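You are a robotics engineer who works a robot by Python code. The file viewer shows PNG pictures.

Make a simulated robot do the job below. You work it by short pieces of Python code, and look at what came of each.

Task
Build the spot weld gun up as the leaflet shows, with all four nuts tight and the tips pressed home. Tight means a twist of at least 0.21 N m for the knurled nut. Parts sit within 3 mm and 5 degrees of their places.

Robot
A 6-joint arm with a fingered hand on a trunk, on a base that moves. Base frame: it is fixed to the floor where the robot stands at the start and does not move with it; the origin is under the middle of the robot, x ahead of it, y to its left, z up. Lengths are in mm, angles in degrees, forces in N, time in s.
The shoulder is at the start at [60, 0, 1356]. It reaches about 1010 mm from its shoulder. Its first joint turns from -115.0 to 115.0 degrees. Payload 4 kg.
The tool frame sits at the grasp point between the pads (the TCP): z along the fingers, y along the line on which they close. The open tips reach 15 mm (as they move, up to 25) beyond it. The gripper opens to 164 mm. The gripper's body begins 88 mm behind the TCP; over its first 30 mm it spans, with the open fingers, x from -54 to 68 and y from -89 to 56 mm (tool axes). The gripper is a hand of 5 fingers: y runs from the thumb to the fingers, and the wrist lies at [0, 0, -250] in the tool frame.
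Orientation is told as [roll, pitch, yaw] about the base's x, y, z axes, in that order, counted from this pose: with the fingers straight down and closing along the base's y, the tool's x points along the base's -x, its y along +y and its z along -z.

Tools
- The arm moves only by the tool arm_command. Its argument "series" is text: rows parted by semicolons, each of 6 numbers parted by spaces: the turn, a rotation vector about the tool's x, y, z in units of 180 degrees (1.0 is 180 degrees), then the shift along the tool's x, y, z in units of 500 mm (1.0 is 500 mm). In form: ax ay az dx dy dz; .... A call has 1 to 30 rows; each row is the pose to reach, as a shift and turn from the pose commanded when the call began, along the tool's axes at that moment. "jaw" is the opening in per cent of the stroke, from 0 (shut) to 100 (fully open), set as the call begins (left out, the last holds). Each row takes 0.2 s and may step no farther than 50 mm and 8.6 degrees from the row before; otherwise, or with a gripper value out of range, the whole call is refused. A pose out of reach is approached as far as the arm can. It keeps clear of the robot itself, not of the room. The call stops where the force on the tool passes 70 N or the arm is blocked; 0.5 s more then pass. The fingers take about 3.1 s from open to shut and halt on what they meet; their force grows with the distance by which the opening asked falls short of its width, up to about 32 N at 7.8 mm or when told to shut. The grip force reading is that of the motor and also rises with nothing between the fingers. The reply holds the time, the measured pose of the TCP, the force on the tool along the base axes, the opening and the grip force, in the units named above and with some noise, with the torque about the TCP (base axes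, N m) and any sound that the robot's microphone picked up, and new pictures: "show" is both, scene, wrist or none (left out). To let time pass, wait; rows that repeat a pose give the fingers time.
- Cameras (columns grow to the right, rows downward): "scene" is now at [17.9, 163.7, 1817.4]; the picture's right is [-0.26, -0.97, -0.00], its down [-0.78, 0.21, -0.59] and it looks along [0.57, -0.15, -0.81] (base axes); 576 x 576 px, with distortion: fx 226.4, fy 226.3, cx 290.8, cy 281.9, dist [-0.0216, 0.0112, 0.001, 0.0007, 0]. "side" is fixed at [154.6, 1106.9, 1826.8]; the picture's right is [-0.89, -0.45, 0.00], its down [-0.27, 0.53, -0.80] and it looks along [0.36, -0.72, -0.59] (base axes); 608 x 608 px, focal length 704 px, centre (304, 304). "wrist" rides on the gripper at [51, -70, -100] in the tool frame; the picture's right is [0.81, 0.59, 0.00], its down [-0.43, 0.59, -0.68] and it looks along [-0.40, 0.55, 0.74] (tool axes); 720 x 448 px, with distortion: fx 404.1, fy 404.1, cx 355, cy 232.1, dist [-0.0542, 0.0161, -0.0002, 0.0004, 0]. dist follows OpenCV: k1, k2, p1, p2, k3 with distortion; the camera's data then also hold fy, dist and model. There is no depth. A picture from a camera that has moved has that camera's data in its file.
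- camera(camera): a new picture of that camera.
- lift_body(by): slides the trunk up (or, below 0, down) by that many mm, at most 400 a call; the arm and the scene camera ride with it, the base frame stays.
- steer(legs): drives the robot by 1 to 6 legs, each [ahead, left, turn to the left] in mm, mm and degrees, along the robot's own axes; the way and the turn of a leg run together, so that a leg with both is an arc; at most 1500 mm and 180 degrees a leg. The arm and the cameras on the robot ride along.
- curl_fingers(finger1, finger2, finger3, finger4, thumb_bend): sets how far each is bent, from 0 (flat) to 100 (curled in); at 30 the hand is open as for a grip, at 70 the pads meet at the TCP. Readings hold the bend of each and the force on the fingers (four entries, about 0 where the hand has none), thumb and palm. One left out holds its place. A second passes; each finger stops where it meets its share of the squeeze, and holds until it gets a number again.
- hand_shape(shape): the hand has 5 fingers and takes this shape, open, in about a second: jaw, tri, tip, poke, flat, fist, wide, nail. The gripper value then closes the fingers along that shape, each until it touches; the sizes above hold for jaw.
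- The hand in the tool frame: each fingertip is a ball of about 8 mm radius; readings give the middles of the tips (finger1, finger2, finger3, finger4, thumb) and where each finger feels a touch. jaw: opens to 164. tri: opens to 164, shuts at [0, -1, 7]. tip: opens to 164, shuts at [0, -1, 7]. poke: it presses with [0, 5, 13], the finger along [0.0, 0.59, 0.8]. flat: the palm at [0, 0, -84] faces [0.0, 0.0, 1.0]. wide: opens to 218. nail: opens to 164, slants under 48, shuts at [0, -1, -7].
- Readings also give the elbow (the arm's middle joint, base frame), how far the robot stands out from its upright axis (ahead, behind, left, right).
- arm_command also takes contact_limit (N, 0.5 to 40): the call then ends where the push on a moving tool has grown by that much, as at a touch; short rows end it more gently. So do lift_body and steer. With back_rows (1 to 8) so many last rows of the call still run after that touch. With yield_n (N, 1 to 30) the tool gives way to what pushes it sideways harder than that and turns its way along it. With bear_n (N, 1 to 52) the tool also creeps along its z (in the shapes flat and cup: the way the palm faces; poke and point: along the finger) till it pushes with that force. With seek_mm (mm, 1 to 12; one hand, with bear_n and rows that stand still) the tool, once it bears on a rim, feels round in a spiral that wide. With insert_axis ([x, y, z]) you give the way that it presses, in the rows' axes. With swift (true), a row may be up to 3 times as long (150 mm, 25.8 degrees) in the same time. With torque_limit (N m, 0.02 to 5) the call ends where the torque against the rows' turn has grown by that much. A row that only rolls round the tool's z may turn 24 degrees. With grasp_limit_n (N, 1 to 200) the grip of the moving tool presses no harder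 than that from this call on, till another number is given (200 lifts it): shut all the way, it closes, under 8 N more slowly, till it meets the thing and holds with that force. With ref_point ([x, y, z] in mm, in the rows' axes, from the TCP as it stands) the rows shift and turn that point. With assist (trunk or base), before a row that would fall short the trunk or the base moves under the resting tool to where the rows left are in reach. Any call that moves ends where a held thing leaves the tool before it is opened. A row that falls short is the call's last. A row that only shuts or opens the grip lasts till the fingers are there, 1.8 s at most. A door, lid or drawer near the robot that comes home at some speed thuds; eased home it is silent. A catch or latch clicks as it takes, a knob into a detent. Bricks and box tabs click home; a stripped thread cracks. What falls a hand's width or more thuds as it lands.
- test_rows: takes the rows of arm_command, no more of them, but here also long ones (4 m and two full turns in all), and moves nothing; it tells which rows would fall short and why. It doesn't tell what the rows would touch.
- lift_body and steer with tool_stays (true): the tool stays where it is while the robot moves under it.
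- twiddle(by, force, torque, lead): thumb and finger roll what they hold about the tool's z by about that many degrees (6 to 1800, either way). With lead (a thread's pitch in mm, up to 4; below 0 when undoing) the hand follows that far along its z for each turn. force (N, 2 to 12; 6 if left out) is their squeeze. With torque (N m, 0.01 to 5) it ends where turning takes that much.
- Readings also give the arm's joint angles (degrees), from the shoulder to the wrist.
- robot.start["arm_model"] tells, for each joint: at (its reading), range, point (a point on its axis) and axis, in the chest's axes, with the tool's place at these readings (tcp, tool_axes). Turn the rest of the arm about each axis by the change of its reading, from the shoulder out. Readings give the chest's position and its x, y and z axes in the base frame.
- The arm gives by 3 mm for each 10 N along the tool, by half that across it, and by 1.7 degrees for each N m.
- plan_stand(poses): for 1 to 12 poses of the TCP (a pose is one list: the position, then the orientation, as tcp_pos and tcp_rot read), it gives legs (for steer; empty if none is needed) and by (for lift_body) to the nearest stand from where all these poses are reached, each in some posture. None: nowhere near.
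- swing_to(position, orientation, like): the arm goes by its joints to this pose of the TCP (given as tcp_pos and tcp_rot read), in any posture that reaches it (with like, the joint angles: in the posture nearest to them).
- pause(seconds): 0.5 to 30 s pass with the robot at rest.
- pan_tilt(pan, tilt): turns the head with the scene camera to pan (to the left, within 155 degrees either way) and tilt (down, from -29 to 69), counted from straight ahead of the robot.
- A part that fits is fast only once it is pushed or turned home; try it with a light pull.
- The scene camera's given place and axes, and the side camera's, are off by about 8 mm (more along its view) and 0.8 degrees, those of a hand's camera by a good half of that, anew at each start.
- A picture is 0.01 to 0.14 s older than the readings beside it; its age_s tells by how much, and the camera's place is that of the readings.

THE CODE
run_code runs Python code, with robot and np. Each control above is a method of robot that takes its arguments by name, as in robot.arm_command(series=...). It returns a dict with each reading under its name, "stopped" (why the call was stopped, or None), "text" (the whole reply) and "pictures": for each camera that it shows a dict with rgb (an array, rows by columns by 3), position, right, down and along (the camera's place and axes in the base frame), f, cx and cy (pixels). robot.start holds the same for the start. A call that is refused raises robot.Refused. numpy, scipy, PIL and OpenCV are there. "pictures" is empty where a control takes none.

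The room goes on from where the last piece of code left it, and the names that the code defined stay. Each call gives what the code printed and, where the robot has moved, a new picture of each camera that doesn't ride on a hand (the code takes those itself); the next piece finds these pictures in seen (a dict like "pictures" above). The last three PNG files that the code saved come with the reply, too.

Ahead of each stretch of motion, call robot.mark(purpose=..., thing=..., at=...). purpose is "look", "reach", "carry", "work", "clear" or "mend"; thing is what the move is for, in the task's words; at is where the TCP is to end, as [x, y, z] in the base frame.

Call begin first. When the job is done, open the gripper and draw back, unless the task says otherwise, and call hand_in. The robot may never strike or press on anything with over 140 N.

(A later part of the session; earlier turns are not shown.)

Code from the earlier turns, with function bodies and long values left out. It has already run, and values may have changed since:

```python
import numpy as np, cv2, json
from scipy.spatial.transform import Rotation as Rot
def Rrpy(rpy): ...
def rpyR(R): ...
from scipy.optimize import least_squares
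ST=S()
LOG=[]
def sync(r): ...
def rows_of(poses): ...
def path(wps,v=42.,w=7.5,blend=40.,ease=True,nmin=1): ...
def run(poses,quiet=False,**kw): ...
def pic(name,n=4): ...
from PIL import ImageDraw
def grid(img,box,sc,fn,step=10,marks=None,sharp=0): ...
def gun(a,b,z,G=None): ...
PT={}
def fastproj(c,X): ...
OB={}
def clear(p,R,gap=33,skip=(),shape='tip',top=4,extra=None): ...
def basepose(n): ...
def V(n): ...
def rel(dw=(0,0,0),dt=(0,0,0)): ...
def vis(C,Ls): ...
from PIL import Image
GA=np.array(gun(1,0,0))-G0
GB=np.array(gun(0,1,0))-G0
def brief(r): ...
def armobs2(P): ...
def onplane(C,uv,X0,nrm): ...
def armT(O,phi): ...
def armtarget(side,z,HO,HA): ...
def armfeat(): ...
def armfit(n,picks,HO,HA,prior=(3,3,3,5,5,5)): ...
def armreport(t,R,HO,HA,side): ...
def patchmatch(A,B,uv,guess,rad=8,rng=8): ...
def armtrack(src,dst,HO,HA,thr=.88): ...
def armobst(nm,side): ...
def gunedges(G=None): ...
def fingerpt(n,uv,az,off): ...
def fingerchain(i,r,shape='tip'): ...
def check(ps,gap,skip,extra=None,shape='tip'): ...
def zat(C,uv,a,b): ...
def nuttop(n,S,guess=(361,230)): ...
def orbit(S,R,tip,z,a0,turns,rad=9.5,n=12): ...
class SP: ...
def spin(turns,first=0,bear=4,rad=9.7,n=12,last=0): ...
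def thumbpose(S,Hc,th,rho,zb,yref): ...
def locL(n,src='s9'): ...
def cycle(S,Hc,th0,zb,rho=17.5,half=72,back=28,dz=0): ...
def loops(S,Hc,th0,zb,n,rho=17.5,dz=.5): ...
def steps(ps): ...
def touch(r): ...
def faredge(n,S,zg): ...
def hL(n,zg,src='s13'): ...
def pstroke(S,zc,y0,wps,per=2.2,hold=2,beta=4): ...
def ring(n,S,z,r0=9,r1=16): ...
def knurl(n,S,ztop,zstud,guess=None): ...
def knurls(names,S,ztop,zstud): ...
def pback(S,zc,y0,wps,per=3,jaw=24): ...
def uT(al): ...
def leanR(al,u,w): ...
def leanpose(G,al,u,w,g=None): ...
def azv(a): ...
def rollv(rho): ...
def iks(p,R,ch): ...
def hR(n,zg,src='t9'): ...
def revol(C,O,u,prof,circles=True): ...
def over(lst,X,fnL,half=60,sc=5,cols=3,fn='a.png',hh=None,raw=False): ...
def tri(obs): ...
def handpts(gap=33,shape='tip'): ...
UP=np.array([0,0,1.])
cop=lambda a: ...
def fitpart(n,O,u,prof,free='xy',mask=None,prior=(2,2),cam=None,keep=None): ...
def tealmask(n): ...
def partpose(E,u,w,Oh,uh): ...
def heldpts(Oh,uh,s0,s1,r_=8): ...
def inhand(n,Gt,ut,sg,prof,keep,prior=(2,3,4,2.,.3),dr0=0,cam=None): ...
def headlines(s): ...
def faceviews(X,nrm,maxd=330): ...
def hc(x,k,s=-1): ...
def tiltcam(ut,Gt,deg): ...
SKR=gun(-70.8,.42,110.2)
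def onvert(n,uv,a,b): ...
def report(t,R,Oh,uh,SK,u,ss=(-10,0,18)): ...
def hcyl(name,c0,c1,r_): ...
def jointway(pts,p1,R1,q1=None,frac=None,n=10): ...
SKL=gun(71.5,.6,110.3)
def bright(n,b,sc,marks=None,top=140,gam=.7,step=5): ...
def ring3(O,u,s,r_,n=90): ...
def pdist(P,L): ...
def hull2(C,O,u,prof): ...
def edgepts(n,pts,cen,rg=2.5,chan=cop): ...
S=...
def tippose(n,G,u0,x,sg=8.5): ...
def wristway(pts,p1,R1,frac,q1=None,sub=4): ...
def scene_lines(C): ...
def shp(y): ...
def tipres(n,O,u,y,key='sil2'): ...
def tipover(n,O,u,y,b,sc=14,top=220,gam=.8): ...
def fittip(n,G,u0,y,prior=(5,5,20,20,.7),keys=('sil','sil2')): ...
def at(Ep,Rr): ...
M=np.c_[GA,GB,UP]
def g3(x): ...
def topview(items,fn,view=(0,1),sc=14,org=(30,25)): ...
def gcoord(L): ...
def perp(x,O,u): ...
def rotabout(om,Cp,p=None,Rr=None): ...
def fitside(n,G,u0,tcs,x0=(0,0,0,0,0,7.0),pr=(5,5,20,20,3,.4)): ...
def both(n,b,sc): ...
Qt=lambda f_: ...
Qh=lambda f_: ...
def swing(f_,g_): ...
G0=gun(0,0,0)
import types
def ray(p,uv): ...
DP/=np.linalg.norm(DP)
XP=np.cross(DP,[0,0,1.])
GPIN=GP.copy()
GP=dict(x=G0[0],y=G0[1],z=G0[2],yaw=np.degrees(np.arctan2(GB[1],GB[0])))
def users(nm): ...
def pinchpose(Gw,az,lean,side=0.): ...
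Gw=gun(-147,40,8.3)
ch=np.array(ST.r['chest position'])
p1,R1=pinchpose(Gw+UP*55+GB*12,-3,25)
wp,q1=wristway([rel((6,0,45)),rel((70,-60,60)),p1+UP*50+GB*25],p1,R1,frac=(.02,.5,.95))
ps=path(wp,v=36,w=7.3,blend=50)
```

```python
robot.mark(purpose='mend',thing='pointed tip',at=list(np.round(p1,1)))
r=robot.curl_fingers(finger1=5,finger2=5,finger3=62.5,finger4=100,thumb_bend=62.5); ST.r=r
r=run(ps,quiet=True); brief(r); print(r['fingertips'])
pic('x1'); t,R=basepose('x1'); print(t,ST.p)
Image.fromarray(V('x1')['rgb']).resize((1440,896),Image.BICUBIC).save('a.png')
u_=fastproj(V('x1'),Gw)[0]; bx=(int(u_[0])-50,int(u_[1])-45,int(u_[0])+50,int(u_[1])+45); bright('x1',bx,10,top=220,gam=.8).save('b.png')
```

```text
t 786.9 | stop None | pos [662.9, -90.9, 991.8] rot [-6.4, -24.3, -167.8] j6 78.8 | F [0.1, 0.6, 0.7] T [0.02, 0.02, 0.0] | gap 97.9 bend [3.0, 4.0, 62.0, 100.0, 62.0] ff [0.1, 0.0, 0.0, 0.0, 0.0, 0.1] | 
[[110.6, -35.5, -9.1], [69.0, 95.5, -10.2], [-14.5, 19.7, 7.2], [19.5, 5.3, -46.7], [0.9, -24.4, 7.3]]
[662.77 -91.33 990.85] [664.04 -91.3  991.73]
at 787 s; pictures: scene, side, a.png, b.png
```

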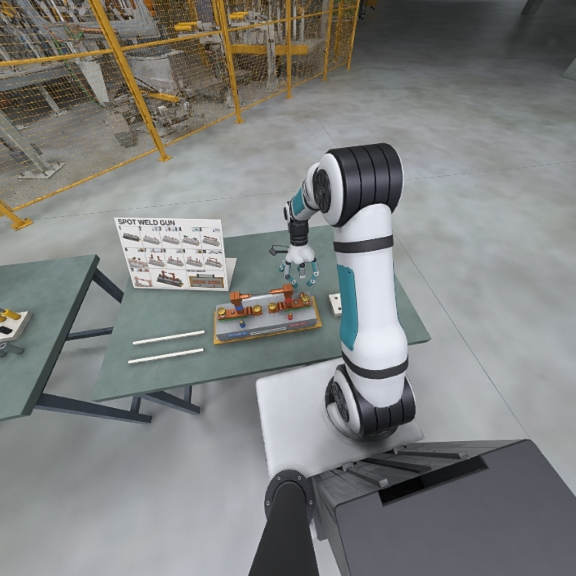

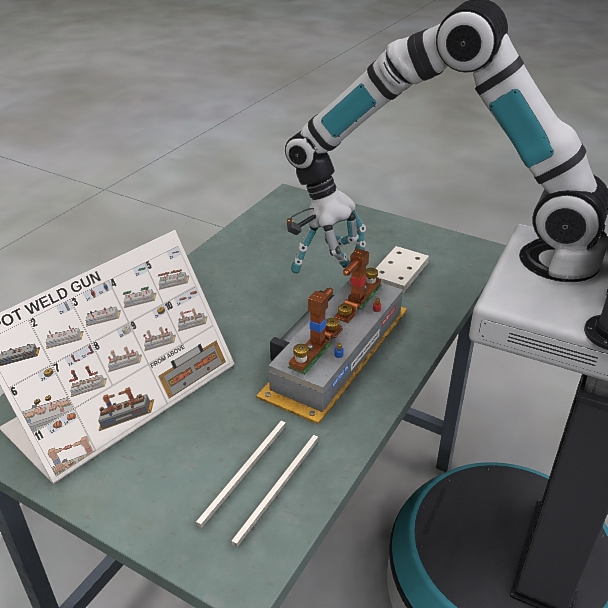

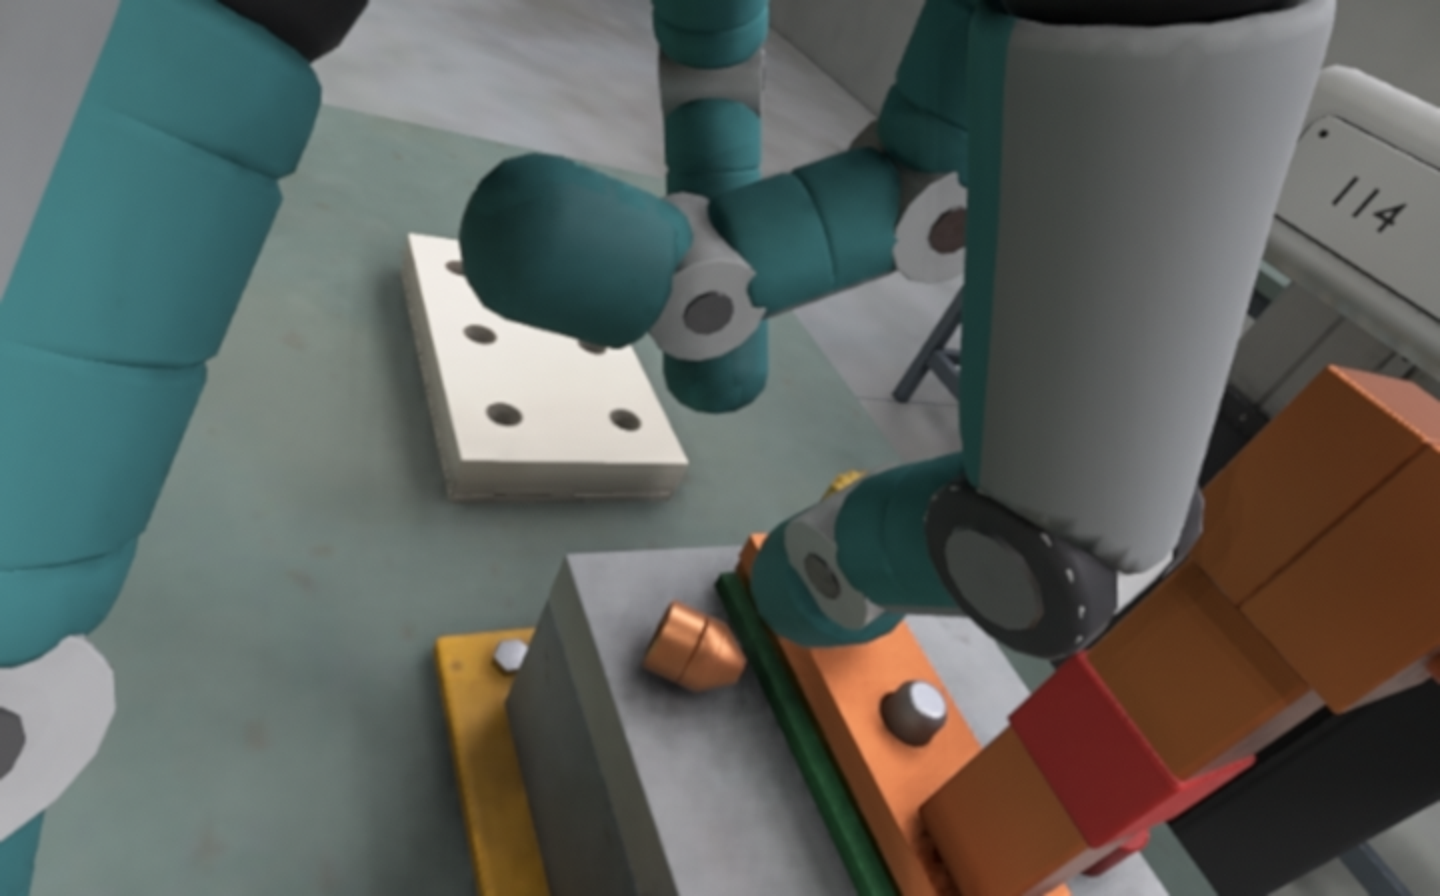

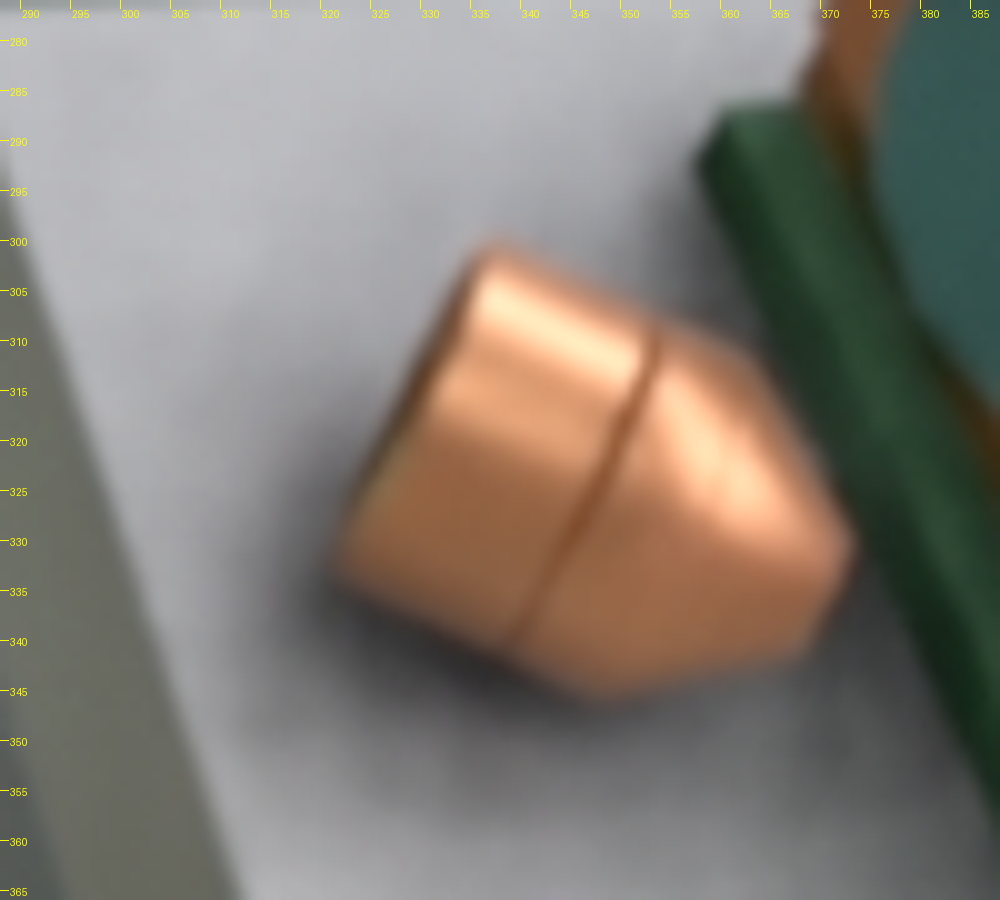

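```python
C=V('x1'); im=grid(C['rgb'],(200,170,720,448),3,None,step=20); D=ImageDraw.Draw(im)
for k in PT:
    q=(fastproj(C,PT[k])[0]-[200,170])*3
    if np.linalg.norm(PT[k]-Gw)<160 and 0<q[0]<1560 and 0<q[1]<834: D.ellipse([*(q-2),*(q+2)],outline=(0,255,0)); D.text(tuple(q+3),k,fill=(0,255,0))
im.save('a.png')
S['x1']=dict(sil=[(337,299.8),(342,301.8),(348,305),(354,308),(359,310),(363,312.3),(366,317),(369,322.5),(372,327.5),(373.3,331),(371.3,336),(368.3,341),(363,342.8),(357,344),(351,345.6),(347,345.8),(342,343),(336,340),(330,337.3),(325,334.8),(322,332),(323,327),(326,320.5),(329,314),(332,307.5),(334.3,302.5)],gr=[],top=[],gv=[(353.5,310),(351,317),(348,324),(344.5,331),(341,337),(339,340.5)])
P=np.array(S['x1']['sil'],float); S['x1']['sil2']=edgepts('x1',P,P.mean(0),1.2); print(np.abs(S['x1']['sil2']-P).max(1).round(1))
def lying(x): u=GA*np.sin(np.radians(x[2]))-GB*np.cos(np.radians(x[2])); return gun(x[0],x[1],x[3]),u
def prof2(y): return [(0,y[0]-.5),(.5,y[0]),(y[1],y[0]),(y[2],y[3])]
def f(z,key):
    O,u=lying(z); y=z[4:]
    return np.r_[pdist(np.array(S['x1'][key],float),hull2(C,O,u,prof2(y)))/.35,np.abs(pdist(np.array(S['x1']['gv'],float),fastproj(C,ring3(O,u,y[4],y[0]))))/.5,(z[3]-8)/.05]
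for key in ('sil','sil2'):
    s_=least_squares(f,[-152,46,35,8,7.9,12,19.5,3,7.5],args=(key,),loss='soft_l1'); print(s_.x,np.sqrt(np.diag(np.linalg.pinv(s_.jac.T@s_.jac))),np.sqrt(np.mean(s_.fun**2)))
XL=s_.x.copy()
```

```text
[0.6 0.5 0.4 0.2 0.4 0.1 0.1 0.1 0.1 0.7 0.4 0.4 0.4 0.5 0.6 1.  0.1 0.2 0.1 0.3 0.3 0.7 1.1 1.1 1.1 1. ]
[-150.5    43.27   38.07    8.      7.88   13.08   20.12    2.87    8.13] [0.12 0.09 0.65 0.05 0.05 0.29 0.17 0.24 0.15] 0.5781822976687958
[-150.1    43.01   37.21    8.      7.83   12.32   19.4     3.03    7.63] [0.13 0.1  0.71 0.05 0.06 0.24 0.17 0.23 0.17] 0.8024885477763885
at 787 s; pictures: a.png
```

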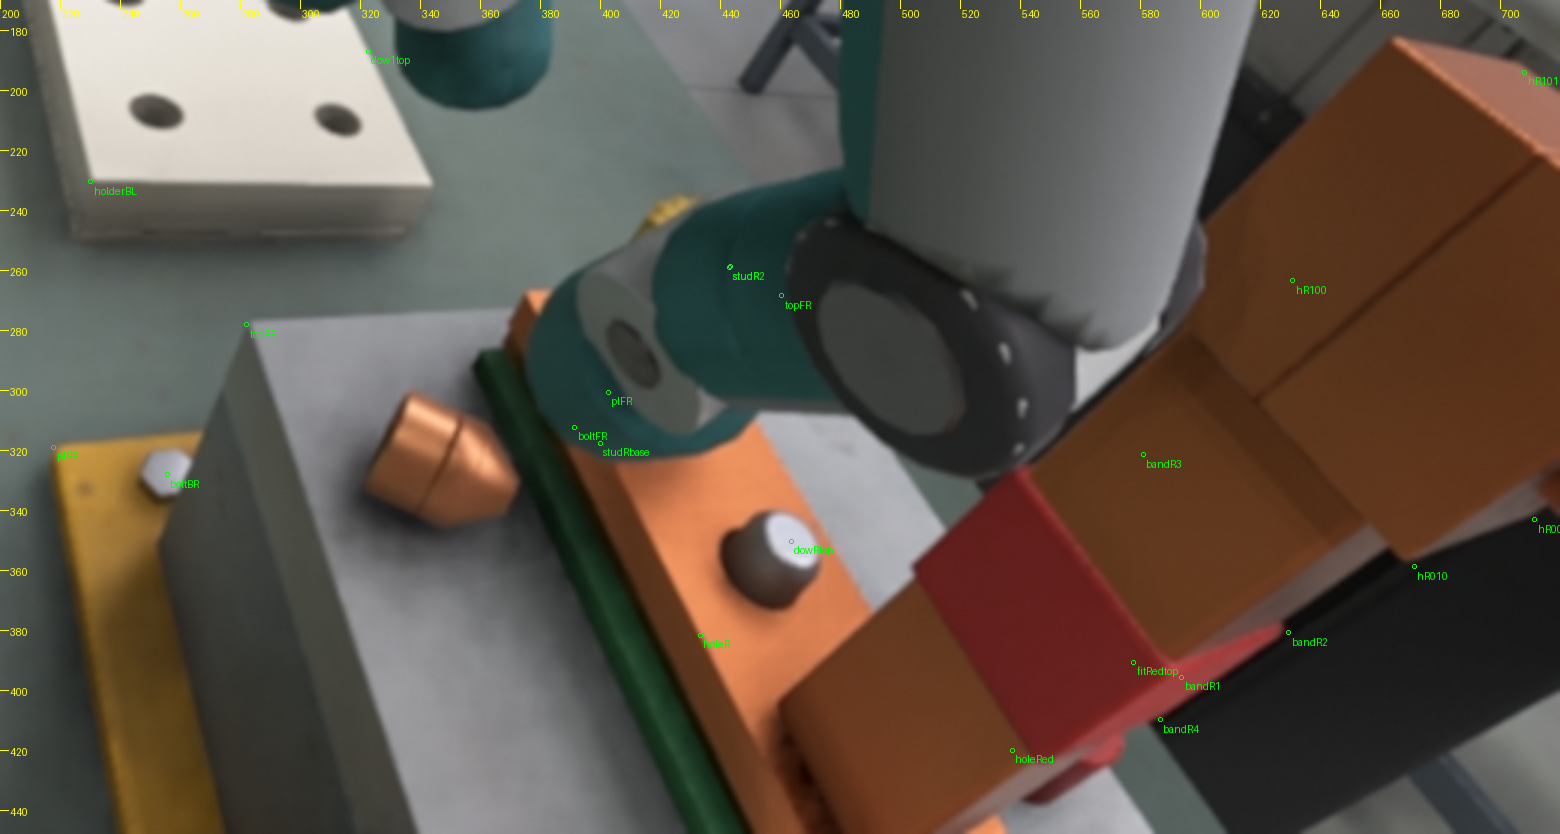

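```python
last=None
for rr in LOG:
    ff=rr['finger forces']
    if rr.get('shape')!='fingers' and max(ff[:5])>2:
        key=(rr['shape'],round(rr['finger_gap']/3))
        if key!=last or rr.get('heard'): print(rr['t'],rr['shape'],rr['finger_gap'],rr['gripper_force'],rr['bend'],ff,rr['fingertips'][1],rr['fingertips'][2],rr['fingertips'][4],touch(rr),rr.get('heard',''),rr['ft_force'])
        last=key
```

```text
22.2 tip 8.6 24.7 [12.0, 69.0, 69.0, 12.0, 68.0] [0.0, 15.4, 15.0, 0.1, 24.0, 0.1] [6.2, 8.7, 5.8] [-6.8, 9.6, 5.5] [-0.4, -10.1, 6.4] [-, [4.0, 5.4, 5.0], [-2.6, 4.9, 6.2], -, [-0.4, -5.7, 6.6]]  [0.0, 0.3, 0.7]
30.2 tip 9.3 24.5 [17.0, 69.0, 70.0, 27.0, 67.0] [0.0, 18.5, 13.5, 0.0, 28.5, 0.0] [7.1, 9.4, 6.4] [-5.3, 8.3, 4.2] [0.2, -10.2, 5.2] [-, [4.3, 4.8, 5.2], [-2.5, 3.9, 4.2], -, [1.2, -6.4, 5.2]] snap [-1.5, -2.7, 13.6]
42.5 tip 7.2 25.1 [12.0, 69.0, 68.0, 13.0, 68.0] [0.0, 14.9, 14.9, 0.0, 24.0, 0.0] [7.4, 9.2, 6.2] [-6.5, 9.9, 5.5] [-0.6, -9.5, 6.6] [-, [3.0, 5.3, 6.0], [-3.6, 6.1, 6.4], -, [-0.3, -4.8, 5.5]]  [0.7, -0.4, -0.2]
47.0 tip 7.7 24.8 [23.0, 69.0, 68.0, 27.0, 68.0] [0.0, 15.0, 14.9, 0.0, 23.1, 0.1] [5.2, 8.9, 5.8] [-6.5, 9.9, 5.5] [-0.6, -9.5, 6.6] [-, [2.7, 5.0, 5.5], [-5.5, 6.0, 6.0], -, [0.1, -4.5, 6.6]]  [0.0, 0.6, -0.5]
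53.5 tip 8.6 25.4 [23.0, 69.0, 69.0, 27.0, 68.0] [0.1, 14.8, 16.0, 0.0, 25.4, 0.0] [6.3, 7.8, 5.7] [-6.5, 9.9, 5.5] [-0.6, -9.5, 6.6] [-, [3.5, 5.3, 6.2], [-5.2, 5.2, 6.5], -, [0.2, -4.7, 6.3]] snap [-0.9, 1.2, 1.4]
64.7 tip 12.9 17.4 [9.0, 67.0, 67.0, 10.0, 66.0] [0.0, 10.4, 11.0, 0.0, 16.8, 0.0] [7.8, 10.1, 5.7] [-8.4, 11.7, 5.9] [-0.4, -13.8, 6.5] [-, [5.1, 7.3, 5.6], [-4.5, 5.7, 6.9], -, [1.4, -10.1, 5.8]]  [0.2, -0.9, 0.1]
68.8 tip 15.1 25.7 [27.0, 68.0, 68.0, 27.0, 66.0] [0.0, 14.3, 13.6, 0.0, 22.2, 0.0] [7.8, 10.1, 5.7] [-8.2, 10.2, 6.6] [0.3, -13.8, 4.6] [-, [5.2, 7.1, 5.5], [-5.1, 6.0, 5.9], -, [1.5, -9.1, 5.7]]  [-0.2, -0.6, 0.1]
74.7 tip 15.8 25.5 [27.0, 68.0, 68.0, 27.0, 66.0] [0.1, 15.5, 15.7, 0.0, 25.3, 0.0] [7.8, 10.1, 5.7] [-8.2, 10.2, 6.6] [0.3, -13.8, 4.6] [-, [5.1, 7.2, 5.4], [-4.4, 5.9, 6.8], -, [0.8, -10.4, 5.5]] snap [-0.5, -0.4, 4.7]
84.9 tip 13.1 24.9 [13.0, 68.0, 67.0, 13.0, 67.0] [0.0, 14.9, 15.6, 0.0, 23.6, 0.0] [7.7, 9.6, 7.0] [-7.3, 11.9, 6.6] [0.7, -13.6, 5.8] [-, [3.9, 6.5, 6.8], [-5.9, 7.8, 5.6], -, [-1.9, -8.7, 5.6]]  [0.6, 0.7, -0.6]
91.2 tip 13.6 24.8 [27.0, 68.0, 67.0, 21.0, 66.0] [0.0, 13.8, 17.7, 0.0, 22.0, 0.0] [6.7, 10.8, 6.2] [-9.2, 12.2, 5.9] [-0.5, -12.7, 5.5] [-, [2.8, 7.2, 5.8], [-5.6, 8.3, 6.2], -, [-0.9, -7.8, 5.0]]  [-0.9, -2.2, 1.2]
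93.2 tip 13.8 24.8 [27.0, 68.0, 67.0, 21.0, 66.0] [0.0, 14.4, 17.3, 0.1, 24.5, 0.0] [7.6, 10.2, 6.2] [-9.2, 12.2, 5.9] [0.5, -13.1, 5.6] [-, [4.3, 5.5, 6.4], [-7.0, 7.4, 6.2], -, [-0.7, -9.0, 5.5]] snap [-0.5, -0.3, 3.6]
108.9 nail 37.3 5.2 [13.0, 66.0, 66.0, 13.0, 55.0] [1.7, 2.7, 2.9, 1.4, 6.0, 0.0] [15.5, 22.5, -6.6] [-16.4, 21.8, -7.4] [0.5, -27.8, -7.2] [[103.5, -33.6, 4.4], [16.0, 16.1, 0.2], [-15.7, 16.3, 0.0], [-104.9, -34.0, 2.6], [0.1, -22.0, -0.8]]  [0.1, 0.7, 2.1]
123.2 nail 38.0 5.1 [15.0, 65.0, 65.0, 15.0, 55.0] [1.6, 3.4, 3.1, 0.1, 6.6, 0.0] [15.6, 22.6, -7.4] [-16.6, 23.3, -7.2] [0.1, -26.4, -6.7] [[101.6, -33.2, 4.7], [16.9, 15.3, -0.1], [-17.6, 15.9, 0.4], -, [-0.1, -21.9, -0.2]]  [0.7, -0.4, 0.6]
157.1 tip 29.9 19.8 [14.0, 65.0, 64.0, 16.0, 62.0] [0.0, 9.5, 10.1, 0.1, 19.8, 0.0] [10.4, 18.1, 4.8] [-10.2, 18.0, 5.6] [-0.2, -22.3, 6.2] [-, [9.8, 12.8, 4.6], [-10.0, 13.6, 5.8], -, [-0.4, -16.5, 5.6]]  [-0.3, 0.3, 0.2]
205.2 tip 22.1 8.5 [11.0, 65.0, 65.0, 11.0, 64.0] [0.0, 3.3, 5.0, 0.1, 7.5, 0.1] [11.1, 14.2, 6.0] [-11.0, 16.0, 7.0] [0.1, -20.7, 7.8] [-, [7.0, 9.3, 7.6], [-8.4, 9.9, 6.7], -, [-1.1, -15.5, 7.3]]  [0.2, -0.7, 0.4]
316.4 tip 22.6 31.7 [23.0, 65.0, 66.0, 22.0, 64.0] [0.1, 19.6, 17.5, 0.1, 29.7, 0.0] [11.0, 16.0, 6.1] [-10.5, 12.7, 6.1] [0.3, -16.8, 5.7] [-, [8.2, 11.9, 6.5], [-6.7, 9.6, 6.3], -, [-1.0, -13.0, 5.8]]  [-0.9, 2.6, 0.5]
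407.0 tip 28.5 22.5 [26.0, 65.0, 65.0, 24.0, 63.0] [0.0, 13.4, 10.8, 0.1, 33.5, 0.0] [9.0, 17.2, 4.7] [-8.8, 17.2, 5.0] [-0.1, -19.7, 4.5] [-, [9.5, 11.8, 4.9], [-8.8, 11.8, 4.4], -, [0.4, -17.5, 1.6]]  [-0.2, -1.6, 0.2]
410.6 tip 28.1 32.1 [27.0, 65.0, 65.0, 25.0, 63.0] [0.0, 17.9, 17.3, 0.0, 58.1, 0.0] [10.1, 16.8, 5.4] [-10.0, 15.3, 5.2] [0.0, -19.7, 5.2] [-, [9.6, 10.4, 5.3], [-11.0, 11.4, 5.2], -, [0.0, -19.4, 2.7]]  [0.9, 0.8, -7.6]
432.1 tip 29.2 31.3 [19.0, 65.0, 65.0, 18.0, 63.0] [0.1, 15.2, 16.9, 0.0, 46.8, 0.0] [8.4, 17.1, 5.1] [-8.5, 17.0, 4.8] [-0.2, -18.8, 4.2] [-, [8.4, 11.6, 4.8], [-8.1, 12.0, 5.0], -, [-0.4, -17.9, 2.4]]  [0.0, 0.9, 1.0]
435.4 tip 28.3 32.1 [25.0, 66.0, 65.0, 27.0, 63.0] [0.0, 16.0, 17.6, 0.0, 53.0, 0.0] [9.8, 15.9, 4.4] [-9.5, 16.4, 6.7] [0.0, -19.4, 5.7] [-, [9.7, 10.8, 4.9], [-9.0, 11.0, 5.4], -, [-0.5, -18.9, 3.3]]  [0.4, 0.3, -8.0]
442.2 tip 28.6 32.2 [25.0, 66.0, 66.0, 27.0, 62.0] [0.0, 17.0, 18.7, 0.0, 71.5, 0.0] [12.0, 14.9, 5.0] [-11.3, 14.2, 5.7] [0.1, -20.9, 5.6] [-, [11.9, 9.4, 5.3], [-11.3, 8.9, 5.2], -, [0.4, -21.0, 3.8]]  [-0.8, -1.3, 3.7]
452.3 tip 15.6 6.2 [15.0, 66.0, 66.0, 17.0, 66.0] [0.0, 5.3, 5.7, 0.0, 6.6, 0.1] [10.4, 12.6, 7.1] [-10.2, 13.3, 6.5] [-0.1, -15.3, 6.7] [-, [5.4, 10.5, 8.7], [-7.2, 10.2, 9.1], -, [-0.3, -9.8, 7.0]]  [1.5, -0.3, 2.7]
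471.9 tip 17.2 6.3 [19.0, 65.0, 65.0, 19.0, 66.0] [0.1, 4.8, 3.0, 0.1, 5.3, 0.1] [10.2, 13.5, 7.1] [-9.8, 14.3, 5.5] [-0.2, -15.4, 5.4] [-, [7.3, 10.8, 8.5], [-6.3, 10.8, 6.3], -, [-1.1, -9.0, 5.9]]  [1.2, -0.9, 1.2]
491.7 tip 22.5 6.9 [0.0, 65.0, 64.0, 0.0, 64.0] [0.0, 1.1, 1.9, 0.0, 2.4, 0.1] [10.9, 14.9, 6.5] [-10.5, 16.0, 7.0] [0.1, -22.4, 8.2] [-, [7.4, 9.1, 7.1], [-8.6, 9.4, 7.6], -, [-1.7, -16.1, 7.3]]  [-0.1, 0.3, 0.8]
497.1 tip 22.2 8.3 [27.0, 66.0, 65.0, 27.0, 64.0] [0.1, 2.9, 6.7, 0.0, 9.2, 0.0] [9.7, 13.7, 5.9] [-10.6, 14.5, 7.0] [-0.1, -20.4, 6.1] [-, [7.0, 9.6, 6.1], [-10.2, 8.9, 7.3], -, [-2.3, -15.3, 6.8]]  [0.1, -0.1, -0.4]
499.9 tip 22.6 8.4 [27.0, 65.0, 65.0, 27.0, 64.0] [0.0, 2.2, 6.7, 0.0, 8.1, 0.1] [11.0, 13.9, 6.3] [-10.6, 14.5, 7.0] [-0.1, -20.4, 6.1] [-, [7.7, 9.0, 7.0], [-8.1, 9.8, 7.1], -, [-0.8, -14.7, 5.5]]  [-2.3, -0.3, -1.7]
566.9 tip 22.1 32.3 [27.0, 65.0, 65.0, 17.0, 64.0] [0.1, 24.4, 18.8, 0.1, 27.1, 0.0] [11.6, 15.2, 6.6] [-12.0, 15.3, 6.2] [0.2, -16.7, 5.3] [-, [7.7, 11.5, 6.6], [-6.5, 10.9, 5.9], -, [0.6, -11.2, 6.3]]  [3.3, -1.9, -0.7]
589.1 tip 22.7 7.9 [10.0, 65.0, 64.0, 9.0, 65.0] [0.0, 4.6, 4.4, 0.1, 7.5, 0.0] [11.2, 14.3, 6.6] [-11.9, 17.2, 6.1] [0.0, -16.6, 5.8] [-, [6.9, 11.2, 7.2], [-7.5, 12.4, 6.4], -, [0.0, -11.9, 5.7]]  [1.2, -0.1, -0.2]
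657.5 tip 20.4 31.8 [20.0, 64.0, 66.0, 27.0, 65.0] [0.1, 19.9, 17.8, 0.0, 31.4, 0.0] [10.4, 16.2, 7.0] [-10.2, 14.0, 6.7] [0.2, -17.1, 5.8] [-, [8.2, 11.8, 6.1], [-6.6, 10.9, 5.8], -, [-0.5, -13.2, 7.2]]  [-2.0, -1.3, 0.0]
at 787 s; pictures: none, as the robot has not moved
```

```python
Ol,ul=lying(np.array([-150.3,43.15,37.6,8.])); Gw=Ol+ul*7.; print((Gw-G0)@M)
az0=np.degrees(np.arctan2(-ul[1],-ul[0])); print(az0)
res=[]
for base_az,leans in ((az0,(15,25,35,40)),(az0+180,(-10,-20,-30,-40))):
  for da in (-10,0,10,20):
    for lean in leans:
      for side in (-6,0,6):
        p,Rr=pinchpose(Gw,base_az+da,lean,side); c=clear(p,Rr,20,('gun',),'two',3); g=clear(p,Rr,20,[k for k in OB if k!='gun'],'two',1)
        res.append((c[0][0],round(base_az+da),da,lean,side,c[:3],g[0],p,Rr))
for x in sorted(res,key=lambda x:-x[0]+abs(x[2])*.15+abs(x[4])*.15)[:22]:
    qq=iks(x[7],x[8],ch); print(x[1:7],rpyR(x[8]).round(),None if qq is None else (round(qq[0]),qq[1].round()))
```

```text
[-146.03   37.6     8.  ]
-40.90602266286887
(159, 20, -40, 6, [(5.7, 'aRpost', 'f2'), (5.9, 'plateR', 'th'), (7.4, 'aRhead', 'f2')], (-4.7, 'gun', 'f3')) [ 4. 40. -8.] (2, array([  3.,  47.,   0.,  95.,   7.,  79., -88.]))
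(149, 10, -30, 0, [(2.7, 'plateR', 'th'), (5.4, 'aRpost', 'f2'), (5.9, 'aRfoot', 'th')], (-2.4, 'gun', 'f3')) [  8.  29. -15.] (17, array([  6.,  38.,   0., 106.,  14.,  64., -88.]))
(149, 10, -40, 0, [(2.6, 'plateR', 'th'), (5.9, 'aRfoot', 'th'), (6.8, 'strapR', 'th')], (-3.0, 'gun', 'f3')) [ 11.  39. -13.] (6, array([  8.,  45.,   0.,  98.,  15.,  75., -90.]))
(149, 10, -20, 6, [(3.4, 'plateR', 'th'), (5.7, 'aRfoot', 'th'), (6.4, 'aRpost', 'f2')], (-3.6, 'gun', 'f3')) [ -1.  21. -18.] (25, array([  1.,  33.,   0., 111.,   6.,  56., -77.]))
(149, 10, -30, 6, [(3.3, 'plateR', 'th'), (5.7, 'aRfoot', 'th'), (6.8, 'strapR', 'th')], (-4.2, 'gun', 'f3')) [  1.  31. -18.] (14, array([  4.,  39.,   0., 104.,   9.,  67., -81.]))
(149, 10, -40, 6, [(3.3, 'plateR', 'th'), (5.7, 'aRfoot', 'th'), (6.8, 'strapR', 'th')], (-4.7, 'gun', 'f3')) [  4.  40. -18.] (4, array([  6.,  46.,   0.,  96.,  12.,  77., -83.]))
(139, 0, -10, 0, [(0.3, 'plateR', 'th'), (0.9, 'aRfoot', 'th'), (3.6, 'strapR', 'th')], (-1.2, 'gun', 'f3')) [  2.  10. -27.] (25, array([  2.,  26.,   0., 122.,  10.,  41., -73.]))
(139, 0, -20, 0, [(0.3, 'plateR', 'th'), (2.3, 'aRfoot', 'th'), (4.0, 'strapR', 'th')], (-1.8, 'gun', 'f3')) [  5.  19. -26.] (30, array([  5.,  31.,   0., 115.,  15.,  51., -79.]))
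(139, 0, -20, 6, [(1.1, 'plateR', 'th'), (2.9, 'aRfoot', 'th'), (4.2, 'strapR', 'th')], (-3.6, 'gun', 'f3')) [ -1.  21. -28.] (26, array([  3.,  33.,   0., 112.,   9.,  55., -72.]))
(139, 0, -30, 0, [(0.2, 'plateR', 'th'), (3.1, 'aRfoot', 'th'), (4.2, 'strapR', 'th')], (-2.4, 'gun', 'f3')) [  8.  29. -25.] (19, array([  8.,  37.,   0., 108.,  18.,  62., -83.]))
(-21, 20, 40, -6, [(4.1, 'plateR', 'f3'), (4.5, 'aRfoot', 'f3'), (6.5, 'strapR', 'f3')], (-1.7, 'gun', 'th')) [ -4. -40. 172.] (2, array([ 3., 48.,  0., 93.,  7., 79., 92.]))
(-21, 20, 40, 0, [(3.1, 'plateR', 'f3'), (4.1, 'aRfoot', 'f3'), (6.2, 'strapR', 'f3')], (0.1, 'gun', 'th')) [-11. -39. 177.] (3, array([ 5., 47.,  0., 95., 10., 78., 86.]))
(139, 0, -30, 6, [(1.0, 'plateR', 'th'), (3.1, 'aRfoot', 'th'), (4.2, 'strapR', 'th')], (-4.2, 'gun', 'f3')) [  1.  31. -28.] (16, array([  6.,  38.,   0., 105.,  14.,  65., -76.]))
(139, 0, -40, 0, [(0.1, 'plateR', 'th'), (3.3, 'aRfoot', 'th'), (4.2, 'strapR', 'th')], (-3.0, 'gun', 'f3')) [ 11.  39. -23.] (8, array([ 10.,  43.,   0., 101.,  20.,  73., -86.]))
(139, 0, -40, 6, [(0.9, 'plateR', 'th'), (3.1, 'aRfoot', 'th'), (4.2, 'strapR', 'th')], (-4.7, 'gun', 'f3')) [  4.  40. -28.] (6, array([  8.,  45.,   0.,  99.,  17.,  75., -79.]))
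(-21, 20, 35, -6, [(3.7, 'aRfoot', 'f3'), (3.8, 'plateR', 'f3'), (6.3, 'strapR', 'f3')], (-1.7, 'gun', 'th')) [ -2. -35. 172.] (8, array([ 2., 44.,  0., 98.,  6., 73., 93.]))
(-21, 20, 35, 0, [(2.8, 'plateR', 'f3'), (3.3, 'aRfoot', 'f3'), (5.7, 'strapR', 'f3')], (0.1, 'gun', 'th')) [-10. -34. 176.] (9, array([ 4., 43.,  0., 99., 10., 72., 87.]))
(139, 0, -20, -6, [(-0.2, 'plateR', 'th'), (1.9, 'aRfoot', 'th'), (3.5, 'strapR', 'th')], (-2.5, 'gun', 'th')) [ 11.  18. -24.] (29, array([  8.,  30.,   0., 118.,  21.,  49., -88.]))
(139, 0, -30, -6, [(-0.2, 'plateR', 'th'), (3.0, 'aRfoot', 'th'), (4.1, 'strapR', 'th')], (-2.7, 'gun', 'th')) [ 14.  27. -22.] (21, array([ 10.,  36.,   0., 111.,  23.,  60., -91.]))
(139, 0, -40, -6, [(-0.2, 'plateR', 'th'), (3.6, 'aRfoot', 'th'), (4.2, 'strapR', 'th')], (-2.9, 'gun', 'th')) [ 19.  37. -19.] (10, array([ 12.,  42.,   0., 103.,  24.,  71., -93.]))
(-21, 20, 25, 0, [(1.5, 'aRfoot', 'f3'), (2.2, 'plateR', 'f3'), (4.7, 'strapR', 'f3')], (-0.0, 'gun', 'th')) [ -6. -24. 174.] (21, array([  3.,  36.,   0., 107.,   9.,  60.,  88.]))
(-31, 10, 40, -6, [(0.8, 'aRfoot', 'f3'), (2.1, 'plateR', 'f3'), (4.1, 'strapR', 'f3')], (-1.7, 'gun', 'th')) [ -4. -40. 162.] (4, array([ 6., 47.,  0., 95., 12., 77., 97.]))
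at 787 s; pictures: none, as the robot has not moved
```

```python
OB.pop('tip1',None)
pg,Rg=pinchpose(Gw+UP*.3,az0+15,33)
for gap in (16,20): print(clear(pg,Rg,gap,(),'two',5))
print(iks(pg,Rg,ch))
for yaw in (86.7,-93.3):
    Rr=Rrpy([0,0,yaw]); print(yaw,iks(SKR+GA*55+UP*7,Rr,ch),iks(SKL-GA*45+UP*7,Rr,ch))
ST.p=t.copy(); ST.R=R.copy()
p1=pg+UP*17+GB*2
ps=path([(p1,Rg)],v=16,w=5); c,ok=check(ps,20,(),shape='two')
robot.mark(purpose='mend',thing='pointed tip',at=list(np.round(p1,1)))
r=robot.curl_fingers(finger1=5,finger2=5,finger3=65.3,finger4=100,thumb_bend=64.3); ST.r=r
r=run(ps,quiet=True); brief(r); print(r['fingertips'])
pic('x2'); t,R=basepose('x2'); print(t,ST.p)
PR1=prof2([7.9,12.7,19.9,2.95])
C=V('x2'); im=grid(C['rgb'],(200,170,720,448),3,None,step=20,marks=vis(C,revol(C,Ol,ul,PR1))); D=ImageDraw.Draw(im)
for k in ('topBR','plBR','boltBR','dowRtop','holderBL','bandR1','bandR2'):
    q=(fastproj(C,PT[k])[0]-[200,170])*3; D.ellipse([*(q-2),*(q+2)],outline=(0,255,0)); D.text(tuple(q+3),k,fill=(0,255,0))
im.save('a.png')
```

```text
[(0.1, 'gun', 'th'), (1.4, 'aRfoot', 'f3'), (2.6, 'plateR', 'f3'), (5.0, 'strapR', 'f3'), (11.4, 'bushR', 'f3')]
[(0.4, 'gun', 'th'), (0.9, 'aRfoot', 'f3'), (1.7, 'plateR', 'f3'), (4.1, 'strapR', 'f3'), (11.0, 'bushR', 'f3')]
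(np.float64(12.164232597979705), array([  5.49,  41.39,   0.  , 101.55,  11.78,  68.84,  89.11]))
86.7 (np.float64(16.10402260566738), array([ -20.86,    8.37,    0.  ,  126.69,    0.07,   44.94, -155.9 ])) (np.float64(21.338666590002703), array([ -26.09,   10.98,    0.  ,  123.26,    0.07,   45.77, -150.66]))
-93.3 (np.float64(20.289836497216186), array([-20.86,   8.36,   0.  , 126.71,   0.07,  44.94,  24.11])) (np.float64(23.727937330297294), array([-26.09,  10.97,   0.  , 123.27,   0.07,  45.77,  29.34]))
6 rows [(8.6, 'aRfoot', 'f3', 5), (9.0, 'nutoR', 'f3', 5), (12.1, 'bushR', 'f3', 5), (14.8, 'strapR', 'f3', 5), (22.2, 'studR', 'f3', 4)] | ik True min [  0.  34.   0. 101.   3.  69.  80.] max [  5.  40.   0. 103.  12.  71.  90.]
t 789.3 | stop None | pos [652.1, -92.9, 953.1] rot [-8.8, -32.0, 170.8] j6 89.5 | F [0.6, -0.3, -0.2] T [-0.01, 0.01, -0.02] | gap 98.4 bend [3.0, 4.0, 65.0, 100.0, 64.0] ff [0.1, 0.1, 0.1, 0.1, 0.1, 0.1] | 
[[110.6, -35.5, -9.1], [69.0, 95.5, -10.2], [-10.7, 14.4, 7.0], [19.5, 5.3, -46.7], [0.6, -21.7, 7.1]]
[652.32 -93.36 953.25] [651.57 -92.3  952.81]
at 789 s; pictures: scene, side, a.png
```

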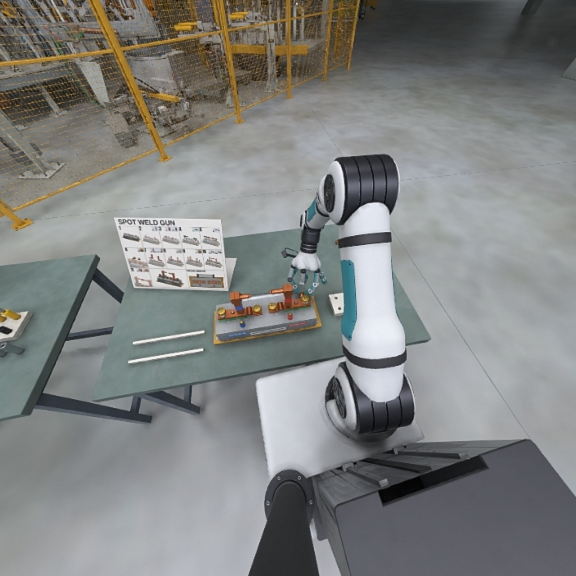

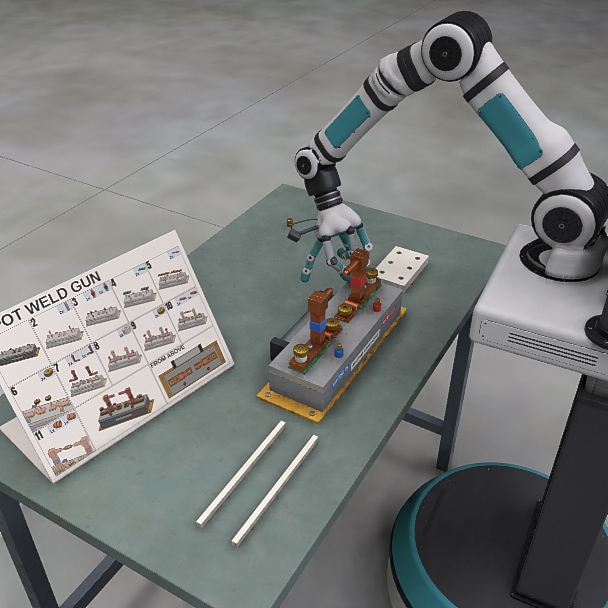

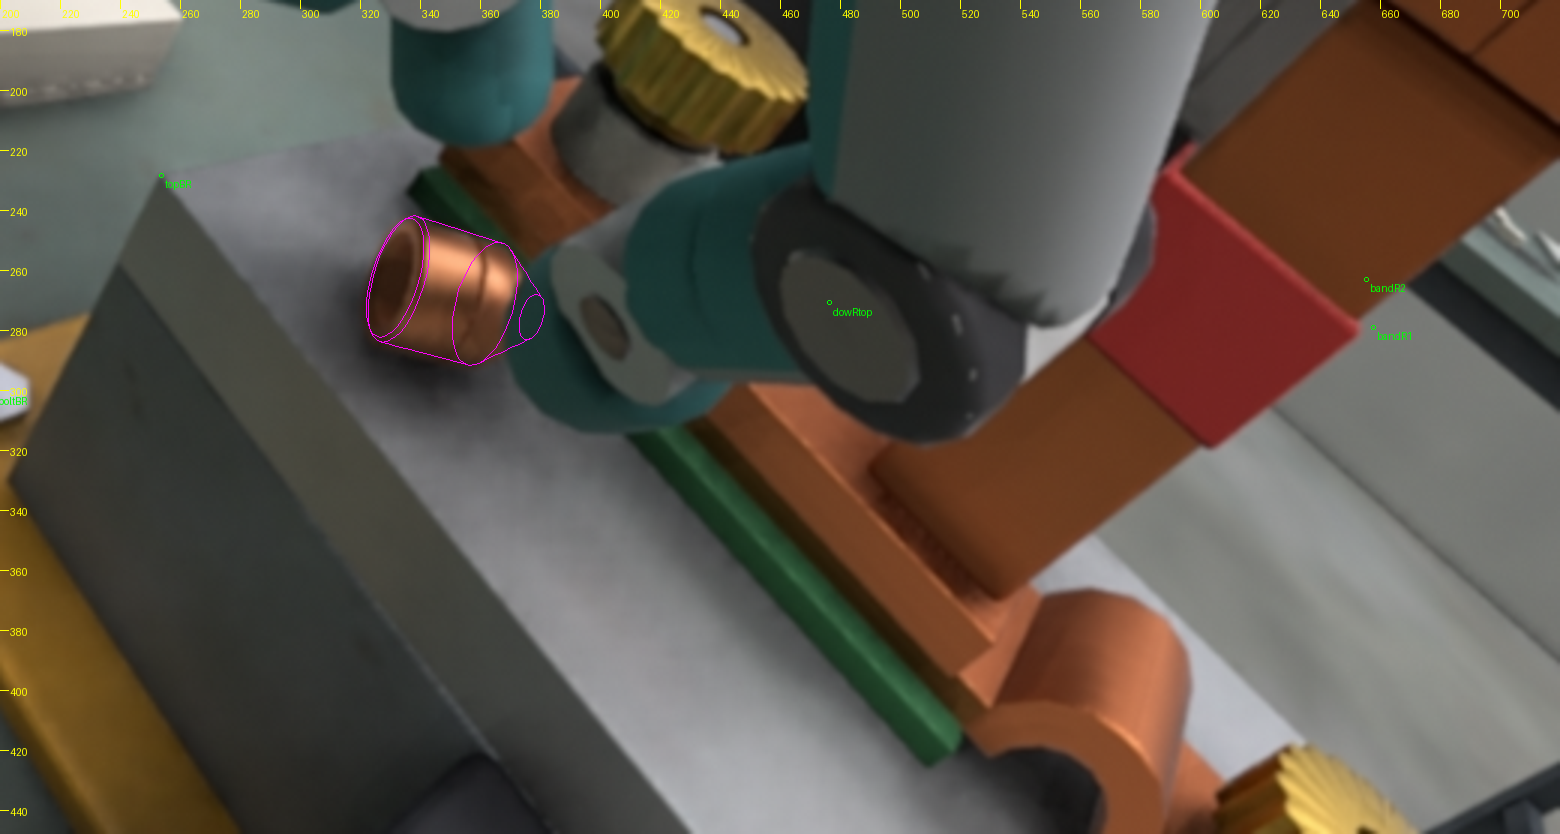

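```python
bx=(312,232,382,298); im=bright('x2',bx,14,top=200,gam=.7); im.save('b.png'); im=im.copy(); D=ImageDraw.Draw(im)
for r_,c in ((8,'magenta'),(5,'cyan'),(6,'yellow')): D.line([tuple(q) for q in (fastproj(C,ring3(Ol,ul,0,r_))-bx[:2])*14],fill=c)
im.save('c.png')
ST.p=t.copy(); ST.R=R.copy()
ps=[(pg+(t-pg)*f_,Rg) for f_ in (.8,.55,.35,.2)]+[(pg+UP*z,Rg) for z in (2,1,0,-.8,-1.6,-2.4)]
robot.mark(purpose='mend',thing='pointed tip',at=list(np.round(pg,1)))
r=run(ps,quiet=True,contact_limit=2); brief(r); print(touch(r),r['fingertips'])
pic('x3'); t,R=basepose('x3'); print(t,pg,R.T@(Gw-t))
C=V('x3'); grid(C['rgb'],(260,150,480,330),6,'a.png',step=20,marks=vis(C,revol(C,Ol,ul,PR1)))
```

```text
t 791.4 | stop stopped in row 8: the force on the tool changed by as much as was asked; the commanded pose now lies on the row's line, as far along as the tool got | pos [649.9, -90.9, 935.9] rot [-8.8, -31.9, 170.3] j6 89.4 | F [0.0, 0.0, 0.3] T [-0.02, -0.01, 0.02] | gap 98.5 bend [3.0, 4.0, 65.0, 100.0, 64.0] ff [0.1, 0.0, 0.0, 0.1, 0.2, 0.0] | 
[-, -, -, -, [5.4, -21.1, 16.0]] [[110.6, -35.5, -9.1], [69.0, 95.5, -10.2], [-10.7, 14.4, 7.0], [19.5, 5.3, -46.7], [0.3, -19.9, 7.1]]
[650.6  -91.72 935.83] [649.57 -92.18 935.81] [-3.83 -0.44  8.26]
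at 791 s; pictures: scene, side, b.png, c.png, a.png
```

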